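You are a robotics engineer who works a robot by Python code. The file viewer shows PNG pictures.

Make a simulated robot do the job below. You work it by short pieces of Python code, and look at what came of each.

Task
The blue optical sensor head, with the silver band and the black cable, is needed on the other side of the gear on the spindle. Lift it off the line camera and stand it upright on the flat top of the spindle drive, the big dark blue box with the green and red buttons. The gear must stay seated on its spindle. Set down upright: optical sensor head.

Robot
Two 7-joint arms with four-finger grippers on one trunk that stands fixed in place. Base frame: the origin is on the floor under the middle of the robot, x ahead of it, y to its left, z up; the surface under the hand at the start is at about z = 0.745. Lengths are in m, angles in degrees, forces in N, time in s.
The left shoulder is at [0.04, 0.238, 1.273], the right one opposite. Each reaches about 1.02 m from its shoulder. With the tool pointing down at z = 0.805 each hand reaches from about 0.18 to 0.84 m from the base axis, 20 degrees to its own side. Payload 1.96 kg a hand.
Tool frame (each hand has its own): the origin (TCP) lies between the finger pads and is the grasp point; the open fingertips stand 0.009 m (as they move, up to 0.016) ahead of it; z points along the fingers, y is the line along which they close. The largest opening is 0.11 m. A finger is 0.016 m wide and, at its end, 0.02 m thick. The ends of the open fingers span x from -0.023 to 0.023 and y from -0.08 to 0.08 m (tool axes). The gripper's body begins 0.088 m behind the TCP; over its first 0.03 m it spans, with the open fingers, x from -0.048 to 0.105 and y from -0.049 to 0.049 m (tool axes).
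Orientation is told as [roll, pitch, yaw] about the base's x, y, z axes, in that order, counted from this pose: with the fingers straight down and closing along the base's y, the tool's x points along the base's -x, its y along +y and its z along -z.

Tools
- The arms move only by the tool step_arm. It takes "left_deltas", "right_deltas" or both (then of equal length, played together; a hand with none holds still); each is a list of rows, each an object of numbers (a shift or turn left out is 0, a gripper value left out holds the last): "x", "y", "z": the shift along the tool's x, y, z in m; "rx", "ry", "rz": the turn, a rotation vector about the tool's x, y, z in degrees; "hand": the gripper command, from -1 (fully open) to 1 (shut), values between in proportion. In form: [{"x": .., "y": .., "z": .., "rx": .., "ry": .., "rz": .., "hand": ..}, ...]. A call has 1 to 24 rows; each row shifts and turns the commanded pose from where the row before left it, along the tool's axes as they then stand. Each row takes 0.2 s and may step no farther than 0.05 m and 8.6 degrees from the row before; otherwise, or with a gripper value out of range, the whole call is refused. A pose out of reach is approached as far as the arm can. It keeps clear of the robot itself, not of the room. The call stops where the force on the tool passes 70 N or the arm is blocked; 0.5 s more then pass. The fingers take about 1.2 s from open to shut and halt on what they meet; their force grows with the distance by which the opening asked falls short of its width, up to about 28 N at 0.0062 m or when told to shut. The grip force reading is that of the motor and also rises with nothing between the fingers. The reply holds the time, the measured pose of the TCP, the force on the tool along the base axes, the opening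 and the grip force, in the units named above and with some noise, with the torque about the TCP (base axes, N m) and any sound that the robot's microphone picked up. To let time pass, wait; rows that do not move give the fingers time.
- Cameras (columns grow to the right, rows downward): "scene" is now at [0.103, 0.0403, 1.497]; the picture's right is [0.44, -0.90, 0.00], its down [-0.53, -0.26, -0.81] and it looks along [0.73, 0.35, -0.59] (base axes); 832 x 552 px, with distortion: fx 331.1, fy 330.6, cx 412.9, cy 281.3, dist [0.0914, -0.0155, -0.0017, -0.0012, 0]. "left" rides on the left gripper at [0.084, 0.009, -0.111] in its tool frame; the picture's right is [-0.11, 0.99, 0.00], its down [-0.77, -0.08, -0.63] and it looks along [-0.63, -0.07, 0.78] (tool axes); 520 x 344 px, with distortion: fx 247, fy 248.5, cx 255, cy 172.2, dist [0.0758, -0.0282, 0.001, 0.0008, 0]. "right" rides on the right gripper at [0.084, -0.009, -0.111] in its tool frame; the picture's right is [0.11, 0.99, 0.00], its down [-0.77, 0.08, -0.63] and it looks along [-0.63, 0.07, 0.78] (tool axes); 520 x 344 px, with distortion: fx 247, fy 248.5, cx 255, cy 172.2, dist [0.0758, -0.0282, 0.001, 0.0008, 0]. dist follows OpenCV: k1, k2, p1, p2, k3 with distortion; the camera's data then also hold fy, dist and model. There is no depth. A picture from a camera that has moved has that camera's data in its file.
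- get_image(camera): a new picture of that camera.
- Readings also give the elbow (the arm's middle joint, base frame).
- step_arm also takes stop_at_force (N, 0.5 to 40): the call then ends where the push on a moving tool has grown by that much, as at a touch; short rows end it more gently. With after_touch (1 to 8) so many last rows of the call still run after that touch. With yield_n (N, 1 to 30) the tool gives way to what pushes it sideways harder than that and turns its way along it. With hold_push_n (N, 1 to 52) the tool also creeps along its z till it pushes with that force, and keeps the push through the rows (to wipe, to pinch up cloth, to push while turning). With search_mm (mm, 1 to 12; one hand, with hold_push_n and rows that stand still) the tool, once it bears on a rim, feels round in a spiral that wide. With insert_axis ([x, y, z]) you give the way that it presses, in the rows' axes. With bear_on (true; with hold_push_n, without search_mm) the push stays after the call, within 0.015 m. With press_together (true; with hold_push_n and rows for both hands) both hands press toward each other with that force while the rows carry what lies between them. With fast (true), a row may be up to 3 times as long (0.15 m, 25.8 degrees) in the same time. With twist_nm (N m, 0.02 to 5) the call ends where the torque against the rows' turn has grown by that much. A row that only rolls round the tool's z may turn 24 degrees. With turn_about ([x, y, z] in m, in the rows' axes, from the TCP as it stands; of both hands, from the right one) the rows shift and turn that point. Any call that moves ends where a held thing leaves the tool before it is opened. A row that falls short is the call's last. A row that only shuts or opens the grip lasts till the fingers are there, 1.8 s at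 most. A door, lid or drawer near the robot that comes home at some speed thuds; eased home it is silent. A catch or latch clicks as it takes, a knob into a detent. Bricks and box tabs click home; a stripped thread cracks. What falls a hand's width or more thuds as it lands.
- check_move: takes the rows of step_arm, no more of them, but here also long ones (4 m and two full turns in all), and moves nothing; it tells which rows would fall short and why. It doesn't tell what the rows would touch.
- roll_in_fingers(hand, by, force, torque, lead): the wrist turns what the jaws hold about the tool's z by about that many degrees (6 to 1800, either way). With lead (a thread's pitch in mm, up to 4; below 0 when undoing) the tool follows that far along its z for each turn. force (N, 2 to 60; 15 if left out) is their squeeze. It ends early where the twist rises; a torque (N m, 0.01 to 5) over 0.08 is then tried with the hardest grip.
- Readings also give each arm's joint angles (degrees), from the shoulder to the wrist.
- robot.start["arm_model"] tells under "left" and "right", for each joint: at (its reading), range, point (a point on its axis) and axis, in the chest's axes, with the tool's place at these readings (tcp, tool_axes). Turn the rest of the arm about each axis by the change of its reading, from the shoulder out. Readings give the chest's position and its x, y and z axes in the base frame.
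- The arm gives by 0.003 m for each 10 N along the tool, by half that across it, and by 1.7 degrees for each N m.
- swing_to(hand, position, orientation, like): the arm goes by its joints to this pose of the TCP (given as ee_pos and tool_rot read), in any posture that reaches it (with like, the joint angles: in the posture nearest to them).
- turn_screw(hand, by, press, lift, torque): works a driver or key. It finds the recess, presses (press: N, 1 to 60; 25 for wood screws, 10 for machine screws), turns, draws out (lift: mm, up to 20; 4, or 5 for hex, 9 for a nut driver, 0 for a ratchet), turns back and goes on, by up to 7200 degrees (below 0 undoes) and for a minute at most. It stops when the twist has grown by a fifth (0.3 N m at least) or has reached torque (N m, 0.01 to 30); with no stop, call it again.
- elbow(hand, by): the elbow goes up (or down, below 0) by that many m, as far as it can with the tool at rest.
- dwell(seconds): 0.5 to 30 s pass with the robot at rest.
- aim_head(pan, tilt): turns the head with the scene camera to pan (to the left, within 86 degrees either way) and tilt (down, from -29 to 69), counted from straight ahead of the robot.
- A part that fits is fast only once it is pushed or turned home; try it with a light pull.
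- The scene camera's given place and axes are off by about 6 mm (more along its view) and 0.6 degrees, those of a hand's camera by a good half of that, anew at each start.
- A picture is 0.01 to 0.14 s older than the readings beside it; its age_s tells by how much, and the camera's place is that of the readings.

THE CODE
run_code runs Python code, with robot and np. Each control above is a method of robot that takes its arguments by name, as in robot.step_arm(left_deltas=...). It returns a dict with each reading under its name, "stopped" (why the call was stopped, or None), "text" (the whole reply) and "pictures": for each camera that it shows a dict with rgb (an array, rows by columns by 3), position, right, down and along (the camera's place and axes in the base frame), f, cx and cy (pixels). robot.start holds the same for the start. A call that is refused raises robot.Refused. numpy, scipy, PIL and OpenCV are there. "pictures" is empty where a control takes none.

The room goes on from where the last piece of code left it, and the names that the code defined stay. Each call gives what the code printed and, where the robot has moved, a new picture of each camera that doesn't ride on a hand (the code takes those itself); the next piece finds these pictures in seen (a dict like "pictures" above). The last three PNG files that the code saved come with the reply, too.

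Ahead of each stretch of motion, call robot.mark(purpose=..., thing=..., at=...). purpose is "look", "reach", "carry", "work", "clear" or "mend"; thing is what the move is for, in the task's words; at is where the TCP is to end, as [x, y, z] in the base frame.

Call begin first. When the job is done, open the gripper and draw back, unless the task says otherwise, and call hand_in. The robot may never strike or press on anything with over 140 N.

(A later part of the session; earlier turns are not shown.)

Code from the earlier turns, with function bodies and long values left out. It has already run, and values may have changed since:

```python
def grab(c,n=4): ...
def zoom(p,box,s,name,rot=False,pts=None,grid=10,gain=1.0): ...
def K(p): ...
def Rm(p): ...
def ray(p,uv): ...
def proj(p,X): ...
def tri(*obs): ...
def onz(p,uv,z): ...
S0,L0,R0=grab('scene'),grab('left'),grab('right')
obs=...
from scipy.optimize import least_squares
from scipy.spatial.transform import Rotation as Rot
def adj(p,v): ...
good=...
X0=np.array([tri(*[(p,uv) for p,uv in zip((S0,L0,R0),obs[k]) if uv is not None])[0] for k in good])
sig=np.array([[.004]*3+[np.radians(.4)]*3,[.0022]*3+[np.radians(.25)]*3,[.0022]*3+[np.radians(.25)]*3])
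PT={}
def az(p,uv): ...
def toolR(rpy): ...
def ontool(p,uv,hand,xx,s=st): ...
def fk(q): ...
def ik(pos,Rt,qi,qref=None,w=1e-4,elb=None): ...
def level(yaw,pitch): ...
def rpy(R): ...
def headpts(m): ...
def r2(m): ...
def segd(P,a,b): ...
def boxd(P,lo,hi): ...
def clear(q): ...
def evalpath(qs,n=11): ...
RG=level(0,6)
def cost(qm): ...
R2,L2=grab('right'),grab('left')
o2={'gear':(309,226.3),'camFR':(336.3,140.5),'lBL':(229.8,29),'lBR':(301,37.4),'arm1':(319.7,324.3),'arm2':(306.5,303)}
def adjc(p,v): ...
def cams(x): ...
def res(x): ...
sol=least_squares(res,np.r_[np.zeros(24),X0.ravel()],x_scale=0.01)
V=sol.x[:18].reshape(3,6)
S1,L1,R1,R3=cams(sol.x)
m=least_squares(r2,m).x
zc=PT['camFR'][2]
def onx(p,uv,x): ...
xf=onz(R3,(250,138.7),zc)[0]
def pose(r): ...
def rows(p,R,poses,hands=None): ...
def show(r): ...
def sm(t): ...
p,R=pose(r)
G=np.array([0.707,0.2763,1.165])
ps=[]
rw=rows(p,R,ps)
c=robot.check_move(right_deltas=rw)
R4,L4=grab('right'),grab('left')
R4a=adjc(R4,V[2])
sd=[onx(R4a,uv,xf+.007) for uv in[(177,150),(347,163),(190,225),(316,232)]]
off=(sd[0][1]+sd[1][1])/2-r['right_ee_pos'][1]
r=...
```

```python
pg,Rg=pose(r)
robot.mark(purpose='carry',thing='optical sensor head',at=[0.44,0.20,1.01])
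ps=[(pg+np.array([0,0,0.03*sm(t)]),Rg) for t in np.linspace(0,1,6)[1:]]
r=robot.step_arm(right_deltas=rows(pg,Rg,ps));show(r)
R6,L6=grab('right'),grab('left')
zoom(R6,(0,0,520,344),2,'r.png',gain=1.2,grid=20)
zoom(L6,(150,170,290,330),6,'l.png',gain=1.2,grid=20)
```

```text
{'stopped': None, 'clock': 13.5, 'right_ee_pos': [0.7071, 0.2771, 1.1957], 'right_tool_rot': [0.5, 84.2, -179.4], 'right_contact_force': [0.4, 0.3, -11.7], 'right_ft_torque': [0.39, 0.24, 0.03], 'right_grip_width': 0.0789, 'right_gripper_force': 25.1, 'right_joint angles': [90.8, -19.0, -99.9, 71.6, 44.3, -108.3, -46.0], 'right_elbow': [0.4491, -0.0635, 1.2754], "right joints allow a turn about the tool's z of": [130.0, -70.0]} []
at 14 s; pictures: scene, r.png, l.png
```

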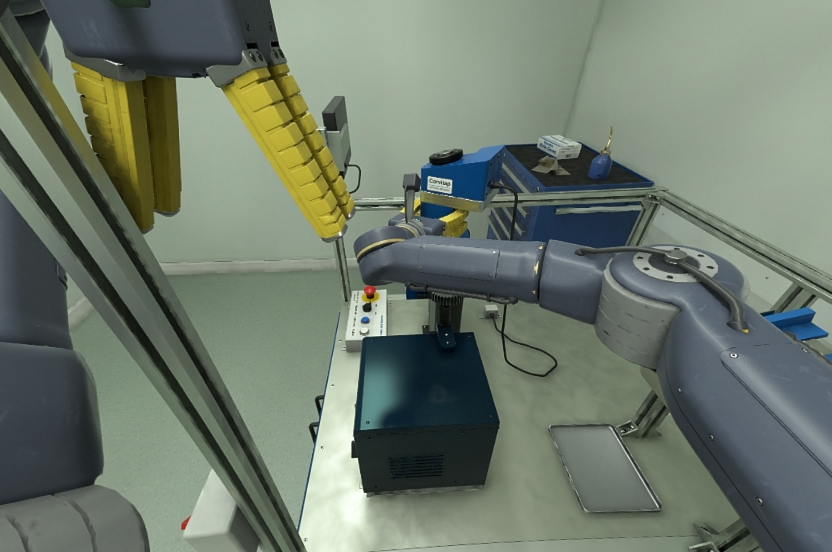

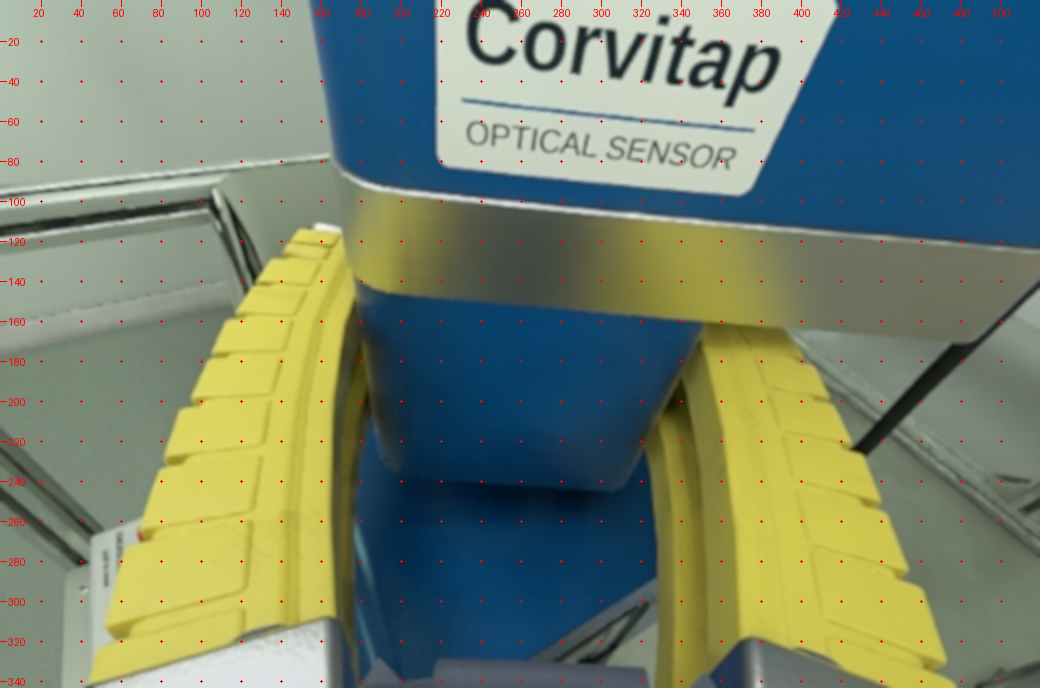

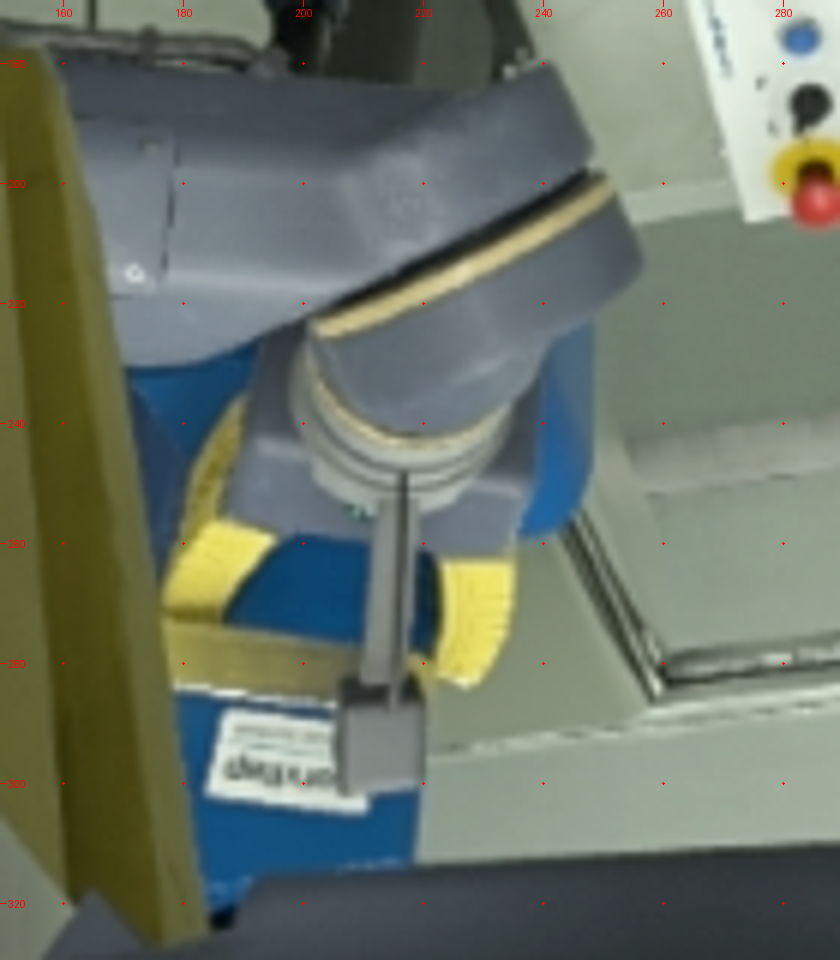

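```python
FR=PT['boxFR'];u=PT['boxBR']-FR;u[2]=0;u/=np.linalg.norm(u);v=np.array([-u[1],u[0],0]);print(np.degrees(np.arctan2(u[1],u[0])),[( (PT[k]-FR)@u,(PT[k]-FR)@v) for k in('scrFL','scrFR','scrBL','gear')])
def boxpts(lo,hi,n=7): return np.array(np.meshgrid(*[np.linspace(a,b,n) for a,b in zip(lo,hi)])).reshape(3,-1).T
HW=np.vstack([boxpts([.684,.236,1.1285],[.756,.315,1.2]),boxpts([.684,.183,1.197],[.756,.315,1.295]),boxpts([.756,.183,1.197],[.802,.231,1.295])])
HT=(HW-pg)@Rg
p,R=pose(r);YAW=28
RP=Rot.from_euler('z',YAW,degrees=True).as_matrix()@Rg
PL=FR+u*0.062+v*0.148;PL[2]=0.972+0.038;print(PL)
from scipy.spatial.transform import Slerp
sl=Slerp([0,1],Rot.from_matrix([R,RP]));ps=[]
for t in np.linspace(0,1,25)[1:]:
    a=sm(t/.72);b=sm((t-.33)/.67)
    P_=np.r_[p[:2]+(PL[:2]-p[:2])*np.array([a,a**1.4]),p[2]+(PL[2]+.016-p[2])*b];R_=sl(sm((t-.05)/.65)).as_matrix();ps.append((P_,R_))
    W=HT@R_.T+P_
    dg=np.hypot(np.maximum(0,np.linalg.norm(W[:,:2]-PT['gear'][:2],axis=1)-.035),np.maximum(0,W[:,2]-1.093)).min()
    print(P_.round(3),round(dg,3),(P_-R_[:,2]*.228).round(3))
rw=rows(p,R,ps);print(robot.check_move(right_deltas=rw)['text'])
print(robot.check_move(right_deltas=rows(p,R,ps[1::2]+[(PL-[0,0,.008],RP),(PL-RP[:,2]*.055+[0,0,.003],RP),(PL-RP[:,2]*.075+[0,0,.06],RP)]))['text'])
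```

```text
29.59200231921822 [(np.float64(0.009362224641578633), np.float64(0.21939359322860963)), (np.float64(0.010699842376592234), np.float64(0.01094364533033124)), (np.float64(0.19749449485626602), np.float64(0.22099948982173756)), (np.float64(0.22121714371357545), np.float64(0.06492730802372212))]
[0.43172753 0.20901232 1.01      ]
[0.704 0.277 1.196] 0.076 [0.478 0.277 1.219]
[0.697 0.276 1.196] 0.072 [0.47  0.275 1.219]
[0.685 0.275 1.196] 0.068 [0.458 0.271 1.219]
[0.67  0.273 1.196] 0.065 [0.443 0.263 1.219]
[0.651 0.27  1.196] 0.065 [0.425 0.253 1.219]
[0.631 0.266 1.196] 0.065 [0.405 0.24  1.219]
[0.608 0.261 1.196] 0.065 [0.384 0.226 1.219]
[0.585 0.255 1.196] 0.065 [0.362 0.21  1.219]
[0.561 0.249 1.194] 0.063 [0.341 0.194 1.217]
[0.537 0.242 1.188] 0.057 [0.32  0.177 1.211]
[0.514 0.236 1.179] 0.049 [0.3   0.161 1.203]
[0.493 0.229 1.168] 0.044 [0.283 0.145 1.192]
[0.474 0.223 1.156] 0.048 [0.267 0.131 1.179]
[0.458 0.218 1.141] 0.059 [0.253 0.119 1.165]
[0.445 0.214 1.126] 0.066 [0.243 0.11  1.149]
[0.436 0.21  1.11 ] 0.055 [0.236 0.104 1.134]
[0.432 0.209 1.094] 0.045 [0.232 0.102 1.118]
[0.432 0.209 1.079] 0.035 [0.232 0.102 1.103]
[0.432 0.209 1.065] 0.031 [0.232 0.102 1.088]
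[0.432 0.209 1.052] 0.031 [0.232 0.102 1.076]
[0.432 0.209 1.042] 0.031 [0.232 0.102 1.065]
[0.432 0.209 1.033] 0.031 [0.232 0.102 1.057]
[0.432 0.209 1.028] 0.031 [0.232 0.102 1.051]
[0.432 0.209 1.026] 0.031 [0.232 0.102 1.049]
every row is in reach
every row is in reach
at 14 s; pictures: scene
```

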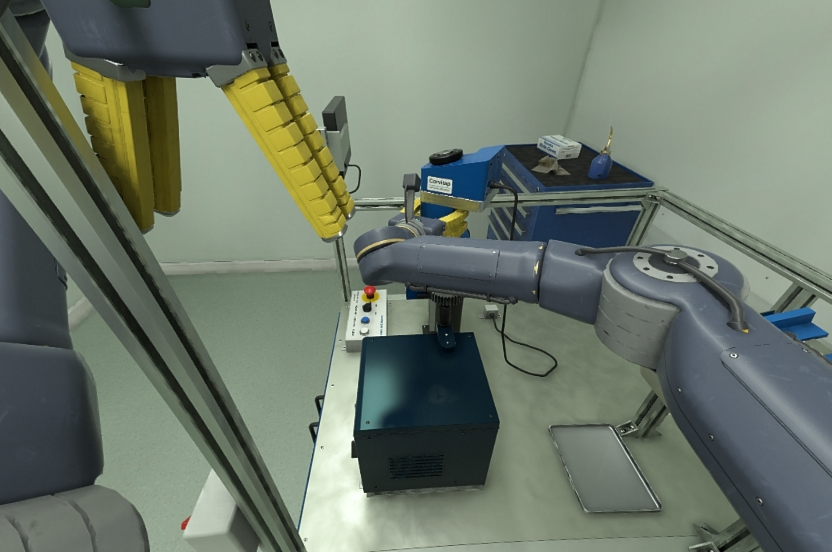

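```python
print(robot.check_move(right_deltas=rows(p,R,ps[1::2]+[(PL-RP[:,2]*d,RP) for d in np.arange(0,.2,.02)]))['text'])
```

```text
right hand would fall short: row 18, 19, 20, 21, 22 (row 18: the arm would meet the robot's body; short by 0.011 m and 0.0 degrees; no clear posture reaches the last pose from here; it does with the tool turned by [12.0, -18.0, 21.0] degrees about the base axes)
at 14 s; pictures: scene
```

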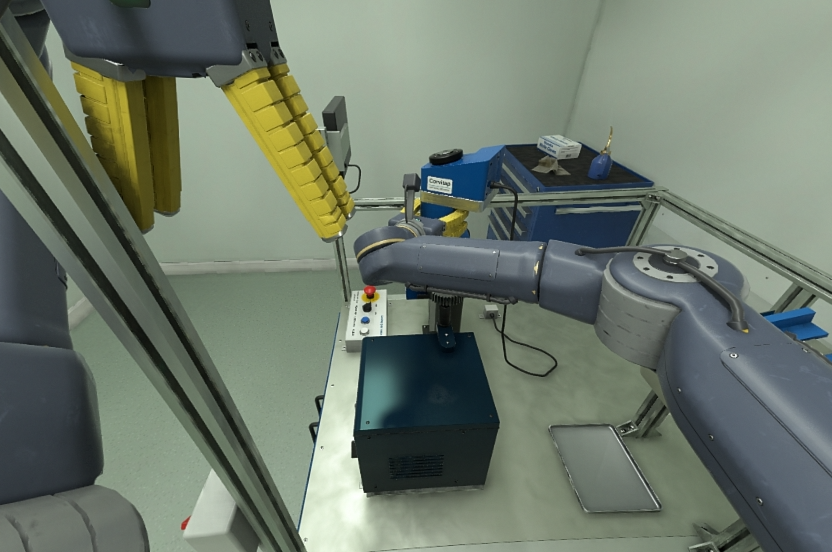

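```python
robot.mark(purpose='carry',thing='optical sensor head',at=PL.round(3).tolist())
r=robot.step_arm(right_deltas=rw);show(r)
R7,L7=grab('right',2),grab('left',2)
zoom(R7,(0,0,520,344),2,'r.png',gain=1.2,grid=20)
zoom(L7,(100,30,300,250),5,'l.png',gain=1.3,grid=20)
```

```text
{'stopped': None, 'clock': 18.8, 'right_ee_pos': [0.4313, 0.2089, 1.0249], 'right_tool_rot': [0.8, 83.9, -151.3], 'right_contact_force': [0.0, 0.1, -11.3], 'right_ft_torque': [0.13, 0.39, -0.03], 'right_grip_width': 0.0789, 'right_gripper_force': 26.5, 'right_joint angles': [73.2, -7.9, -117.7, 121.5, 33.1, -135.6, -25.3], 'right_elbow': [0.451, -0.1502, 1.1306], "right joints allow a turn about the tool's z of": [240.0, -180.0]} []
at 19 s; pictures: scene, r.png, l.png
```

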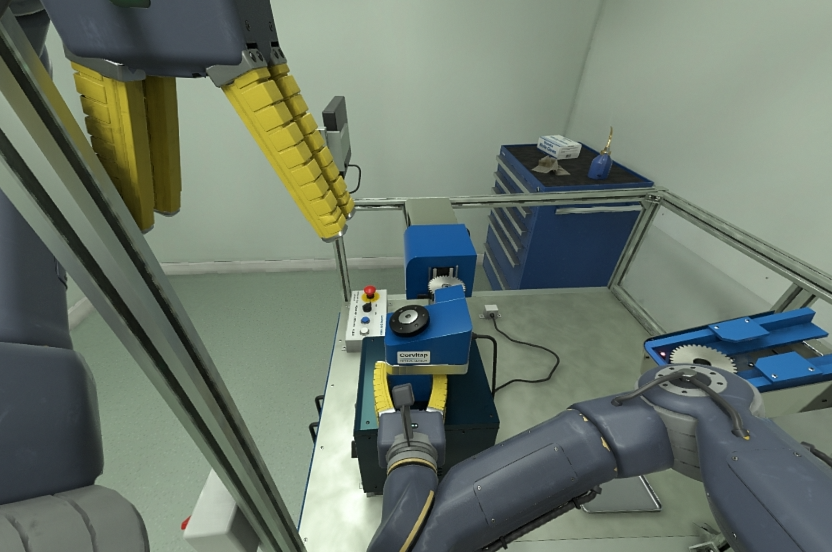

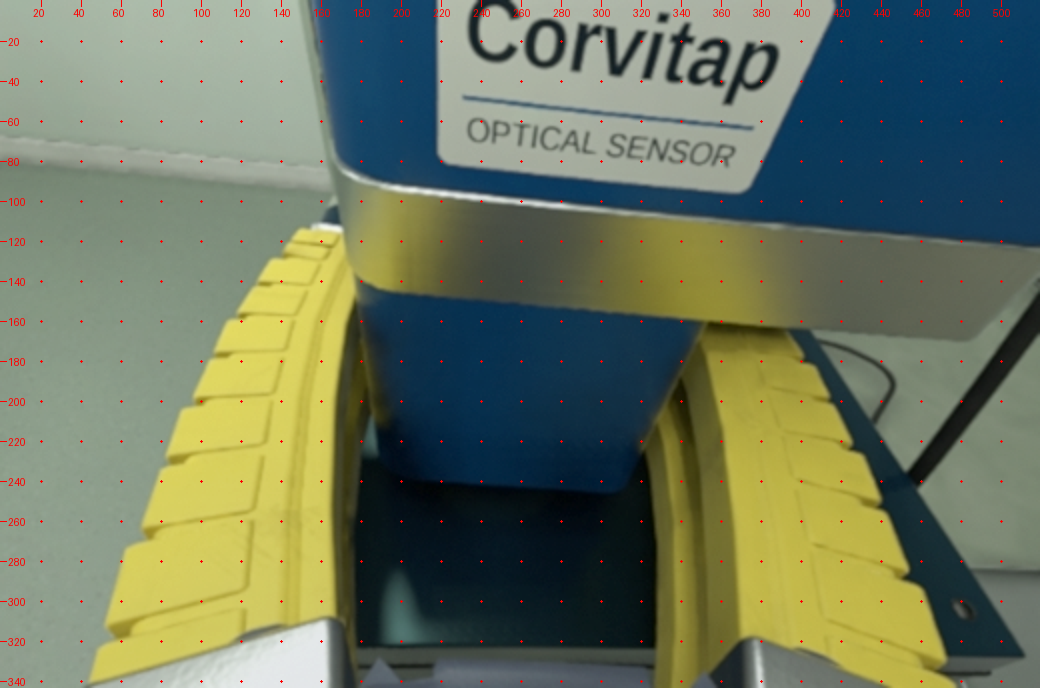

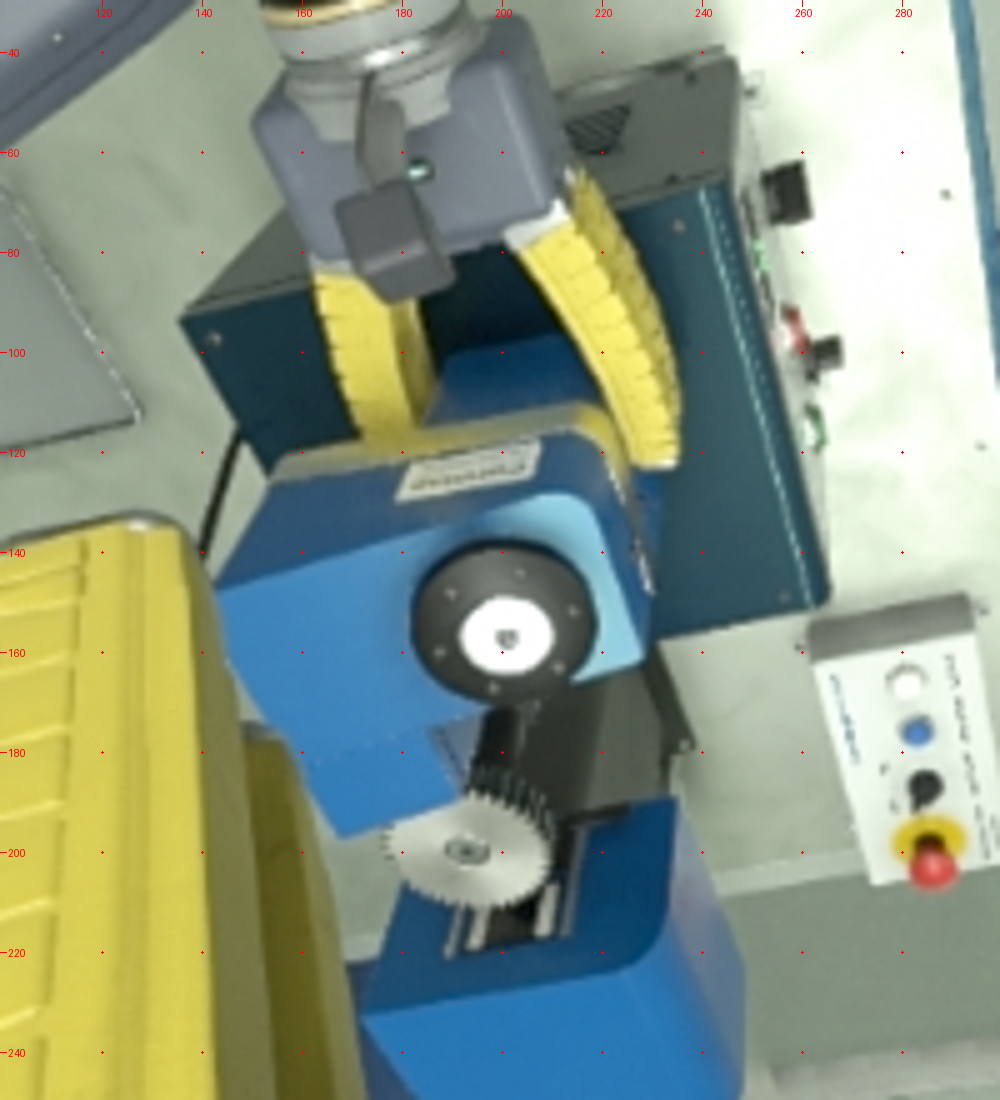

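```python
p,R=pose(r)
dz=np.cumsum([.003,.003,.003,.002]+[.001]*12)
ps=[(p-[0,0,d],R@Rot.from_euler('y',1.0*min(1,(i+1)/3),degrees=True).as_matrix()) for i,d in enumerate(dz)]
r=robot.step_arm(right_deltas=rows(p,R,ps),stop_at_force=8);show(r)
R8=grab('right',2)
zoom(R8,(0,0,520,344),2,'r.png',gain=1.5,grid=20)
```

```text
{'stopped': "stopped in row 14 (right hand): the force on the tool changed by as much as was asked; the commanded pose now lies on the row's line, as far along as the tool got", 'clock': 22.1, 'right_ee_pos': [0.4313, 0.2094, 1.0095], 'right_tool_rot': [3.8, 85.5, -148.4], 'right_contact_force': [-0.1, -1.0, -9.0], 'right_ft_torque': [0.2, 0.27, 0.0], 'right_grip_width': 0.0789, 'right_gripper_force': 26.3, 'right_joint angles': [72.0, -8.2, -120.1, 119.4, 29.8, -135.3, -24.2], 'right_elbow': [0.446, -0.1488, 1.1247], "right joints allow a turn about the tool's z of": [260.0, -180.0]} ["stopped in row 14 (right hand): the force on the tool changed by as much as was asked; the commanded pose now lies on the row's line, as far along as the tool got"]
at 22 s; pictures: scene, r.png
```

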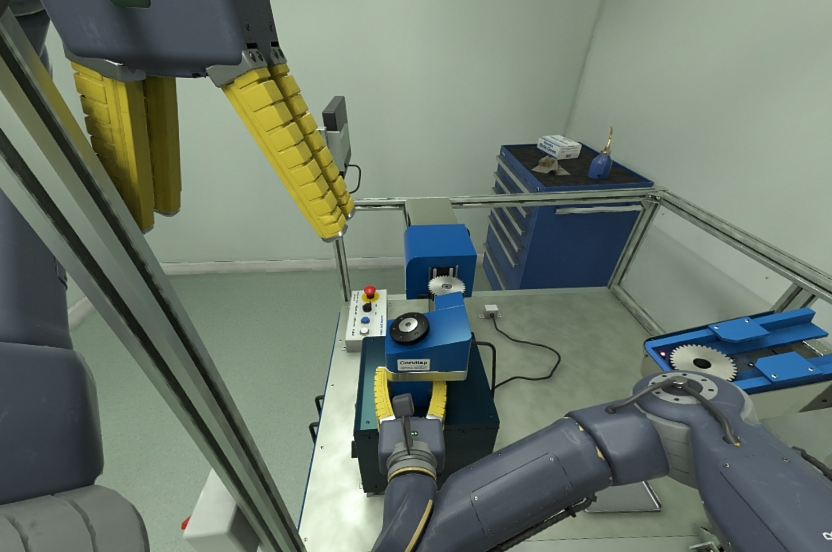

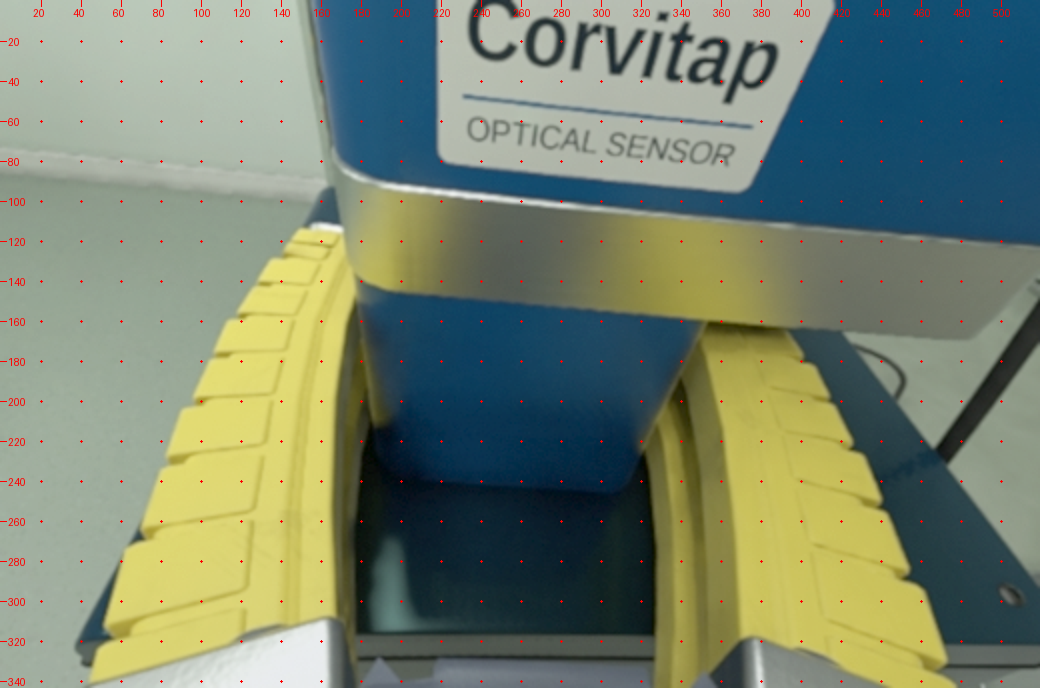

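```python
p,R=pose(r)
r=robot.step_arm(right_deltas=rows(p,R,[(p-[0,0,.001],R),(p-[0,0,.002],R)]));show(r)
```

```text
{'stopped': None, 'clock': 22.6, 'right_ee_pos': [0.4313, 0.2094, 1.0094], 'right_tool_rot': [3.9, 85.7, -148.2], 'right_contact_force': [2.6, 1.6, -0.4], 'right_ft_torque': [-0.28, 0.38, 0.05], 'right_grip_width': 0.0789, 'right_gripper_force': 26.0, 'right_joint angles': [71.9, -8.2, -120.2, 119.3, 29.6, -135.3, -24.2], 'right_elbow': [0.4432, -0.1466, 1.1231], "right joints allow a turn about the tool's z of": [270.0, -180.0]} []
at 23 s; pictures: scene
```

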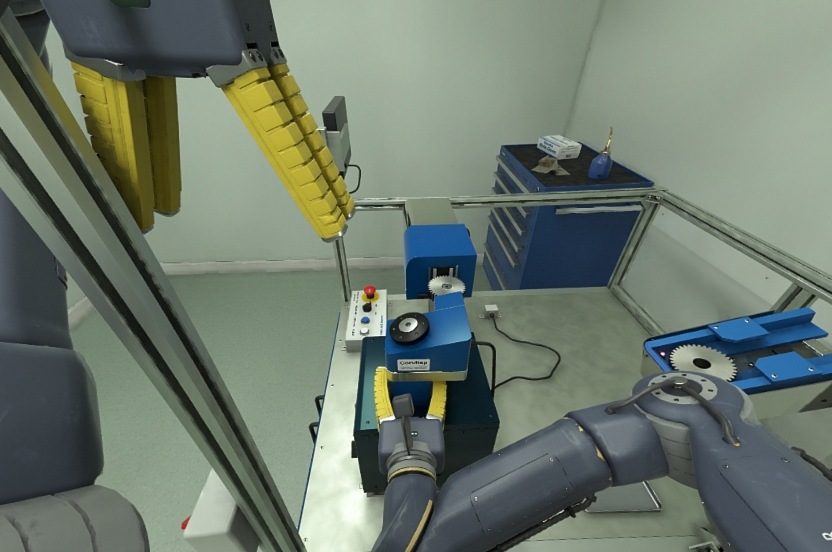

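```python
p,R=pose(r)
END=p-R[:,2]*0.075+np.array([0,0,0.05])-v*0.03
robot.mark(purpose='clear',thing='optical sensor head',at=END.round(3).tolist())
r=robot.step_arm(right_deltas=[{'hand':h} for h in(-.38,-.46,-.56,-1)]);show(r)
R9,L9=grab('right',2),grab('left',2)
zoom(R9,(0,0,520,344),2,'r.png',gain=1.5,grid=20)
zoom(L9,(100,30,300,250),5,'l.png',gain=1.3,grid=20)
```

```text
{'stopped': None, 'clock': 25.4, 'right_ee_pos': [0.4308, 0.2094, 1.0098], 'right_tool_rot': [2.9, 86.0, -149.2], 'right_contact_force': [0.1, -0.1, -0.4], 'right_mean force': [0.02, -0.03, -1.61], 'right_ft_torque': [0.01, -0.02, -0.01], 'right_grip_width': 0.1101, 'right_gripper_force': 0.1, 'right_joint angles': [71.8, -8.1, -120.2, 119.3, 29.3, -135.4, -24.2], 'right_elbow': [0.4457, -0.1472, 1.1224], "right joints allow a turn about the tool's z of": [260.0, -180.0]} []
at 25 s; pictures: scene, r.png, l.png
```

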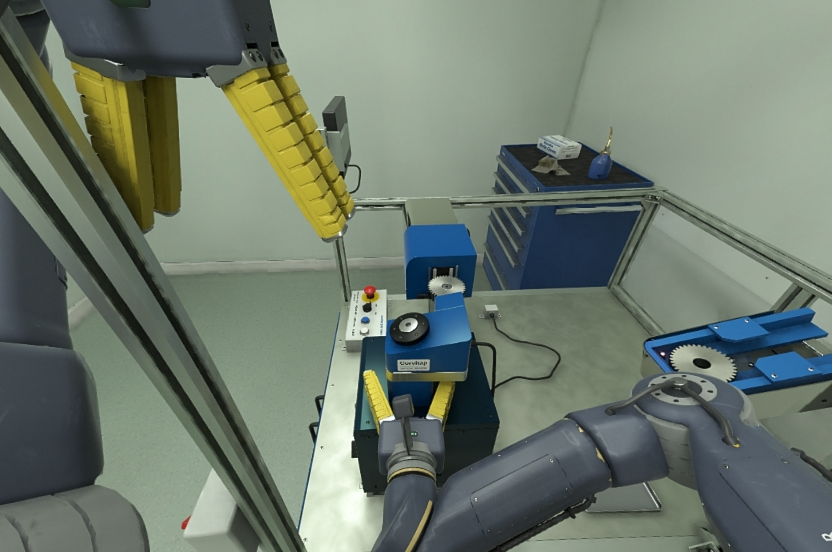

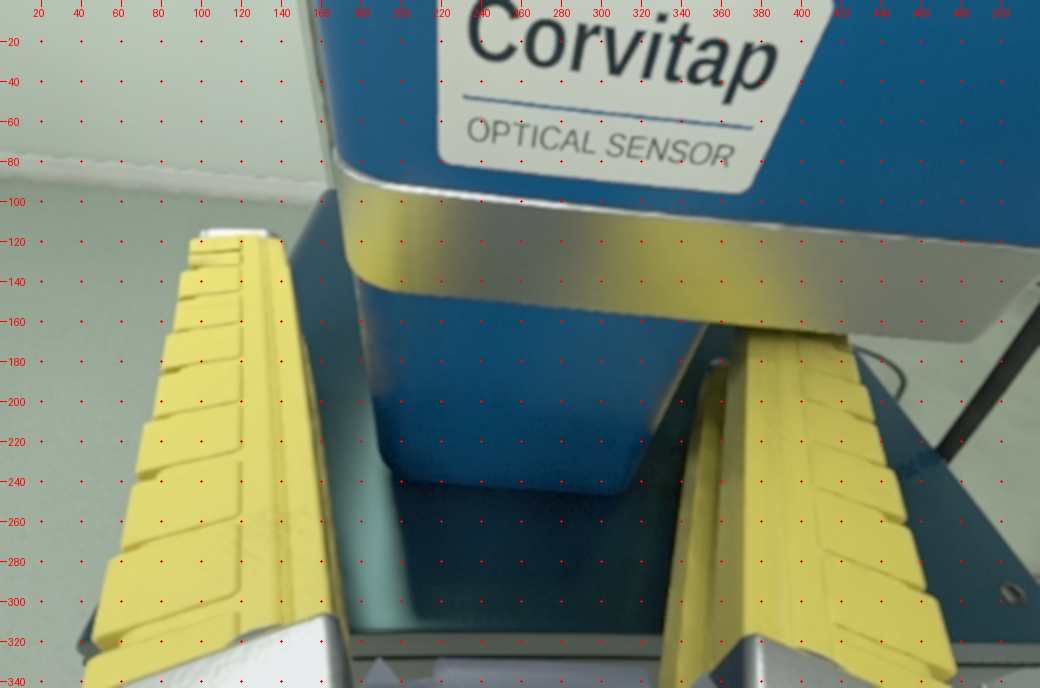

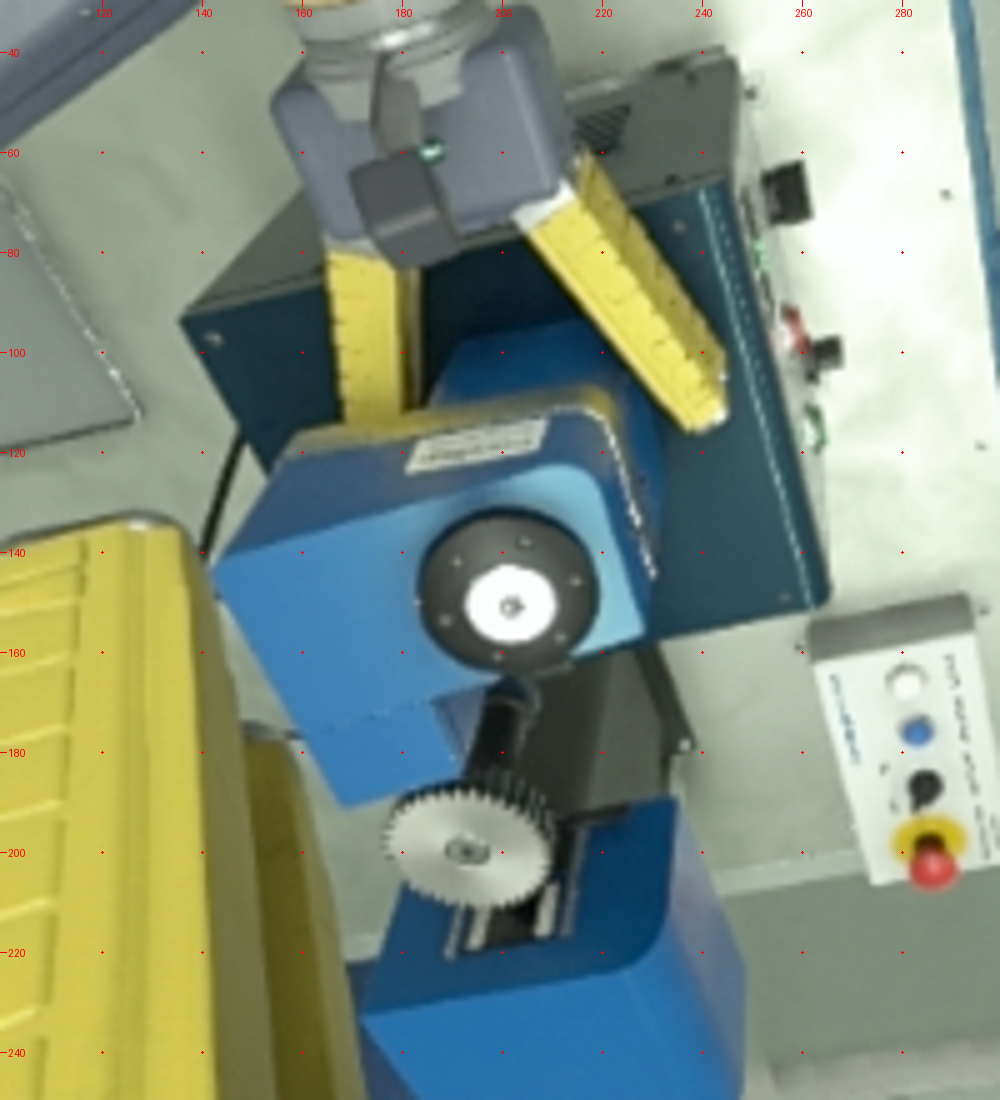

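```python
p,R=pose(r);h=R[:,2].copy();h[2]=0;h/=np.linalg.norm(h)
ps=[(p-h*d+[0,0,z],R@Rot.from_euler('y',-a,degrees=True).as_matrix()) for d,z,a in[(.008,0,0),(.024,0,0),(.042,0,0),(.058,.001,1),(.072,.008,6),(.084,.02,13),(.094,.032,20),(.101,.041,26),(.104,.045,29)]]
rw=rows(p,R,ps);c=robot.check_move(right_deltas=rw)['text'];print(c)
if c.startswith('every row'):
    robot.mark(purpose='clear',thing='optical sensor head',at=ps[-1][0].round(3).tolist())
    r=robot.step_arm(right_deltas=rw);show(r)
    S10,R10,L10=grab('scene'),grab('right',2),grab('left')
    zoom(R10,(0,0,520,344),2,'r.png',gain=1.5,grid=20)
    zoom(L10,(125,25,305,215),6,'l.png',gain=1.5)
    zoom(S10,(335,215,575,450),4,'s.png',gain=1.3)
```

```text
every row is in reach
{'stopped': None, 'clock': 27.8, 'right_ee_pos': [0.3412, 0.1614, 1.0503], 'right_tool_rot': [0.2, 57.9, -151.8], 'right_contact_force': [-0.3, 0.1, 0.5], 'right_ft_torque': [0.01, 0.01, 0.0], 'right_grip_width': 0.1101, 'right_gripper_force': 0.1, 'right_joint angles': [30.7, -10.2, -77.6, 138.8, 53.1, -163.3, -64.8], 'right_elbow': [0.2643, -0.1255, 0.9079], "right joints allow a turn about the tool's z of": [0.0, -110.0]} []
at 28 s; pictures: scene, r.png, l.png, s.png
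```

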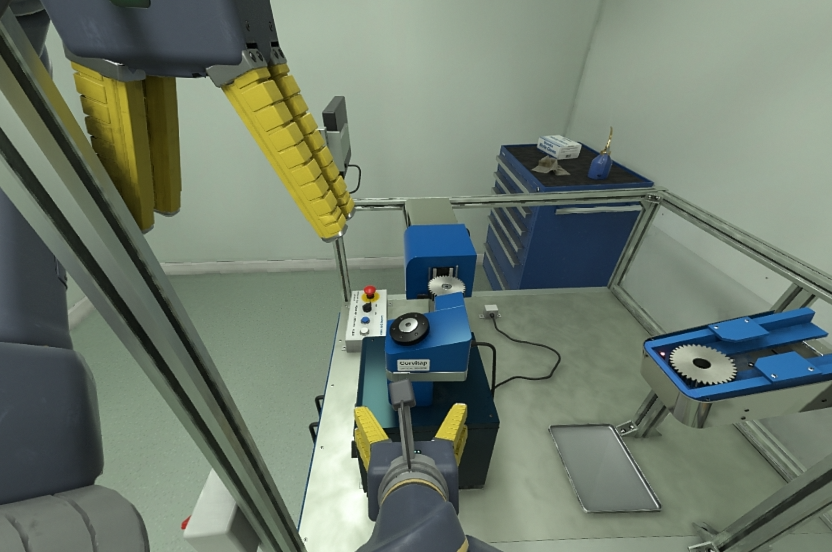

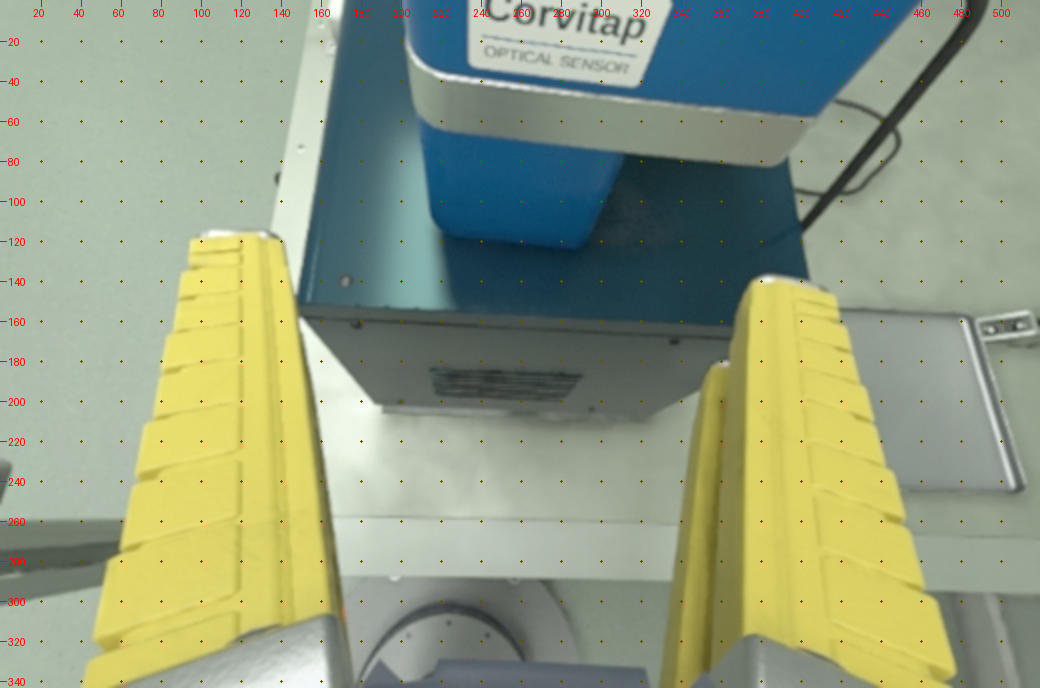

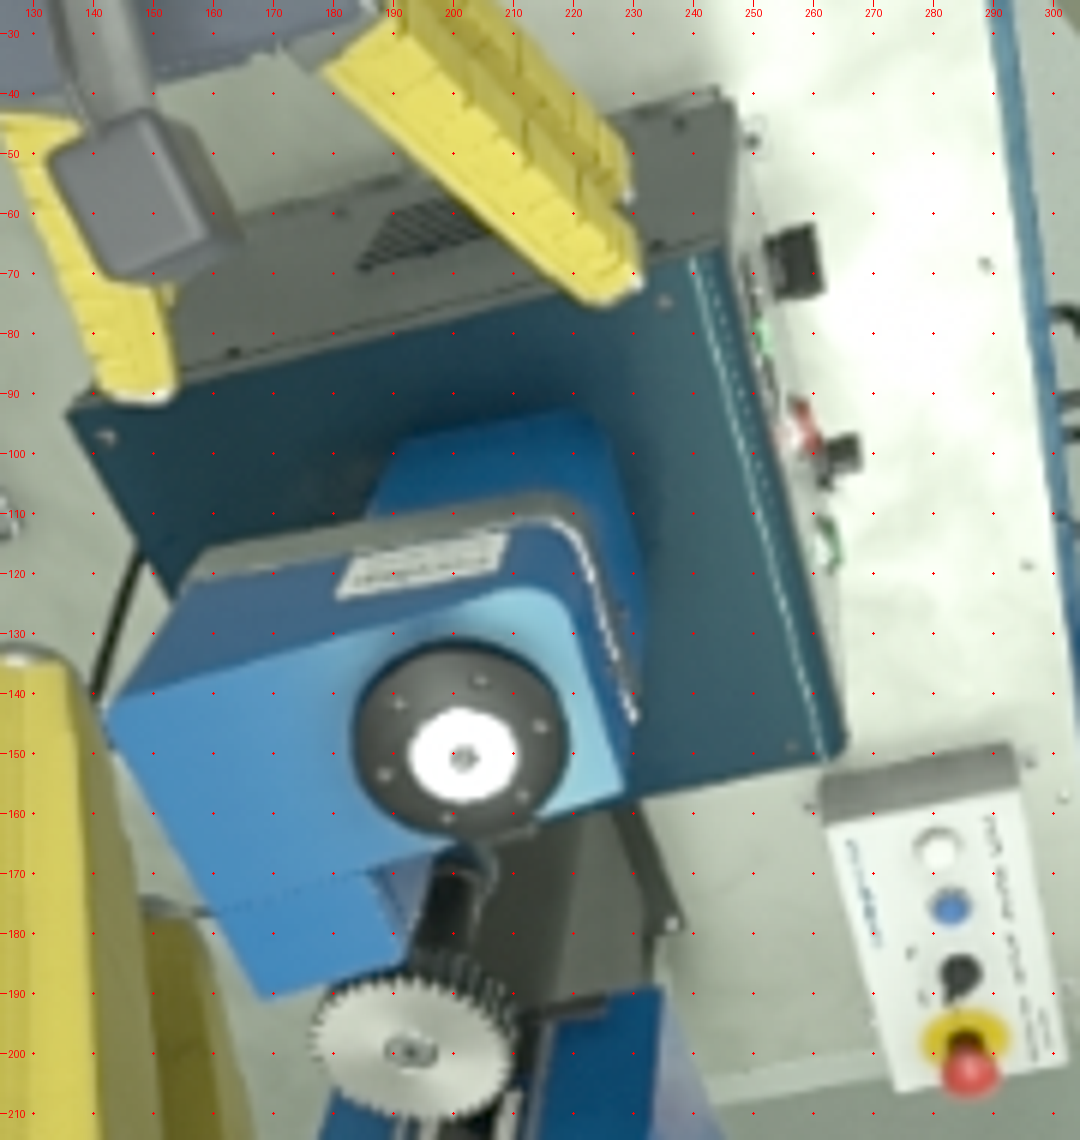

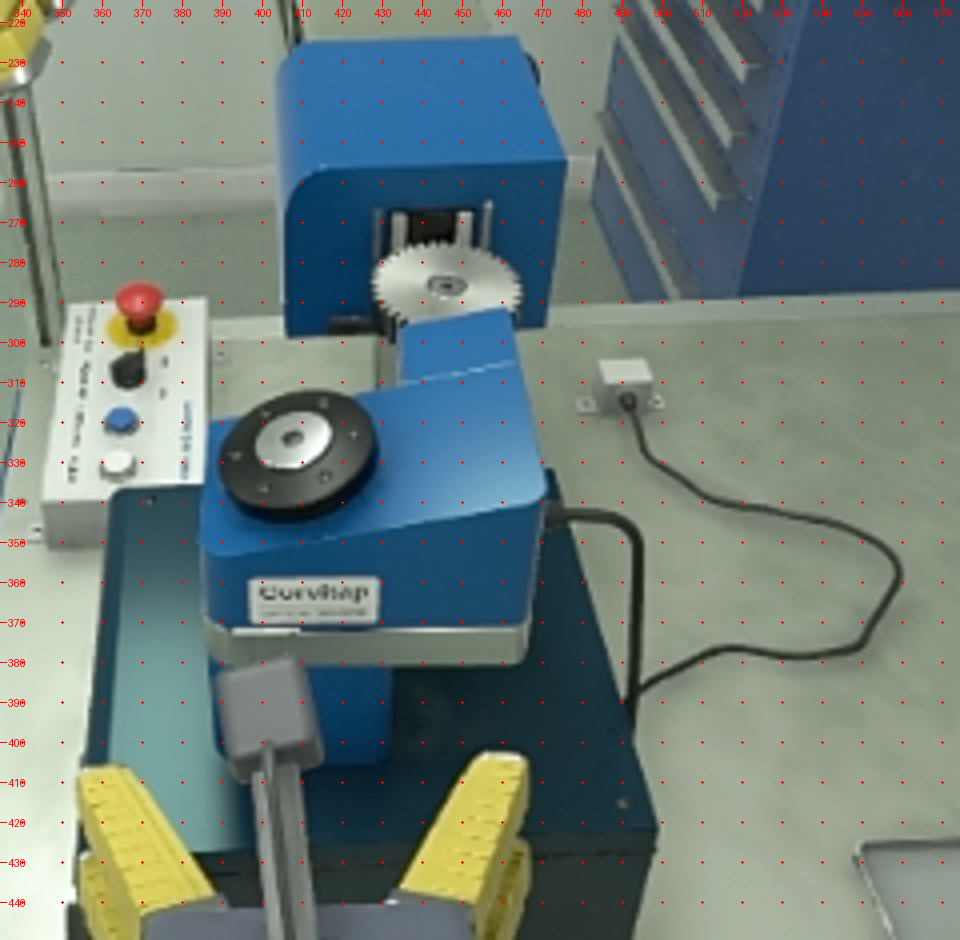

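Request:
hand_in()

```text
Handed in.
```

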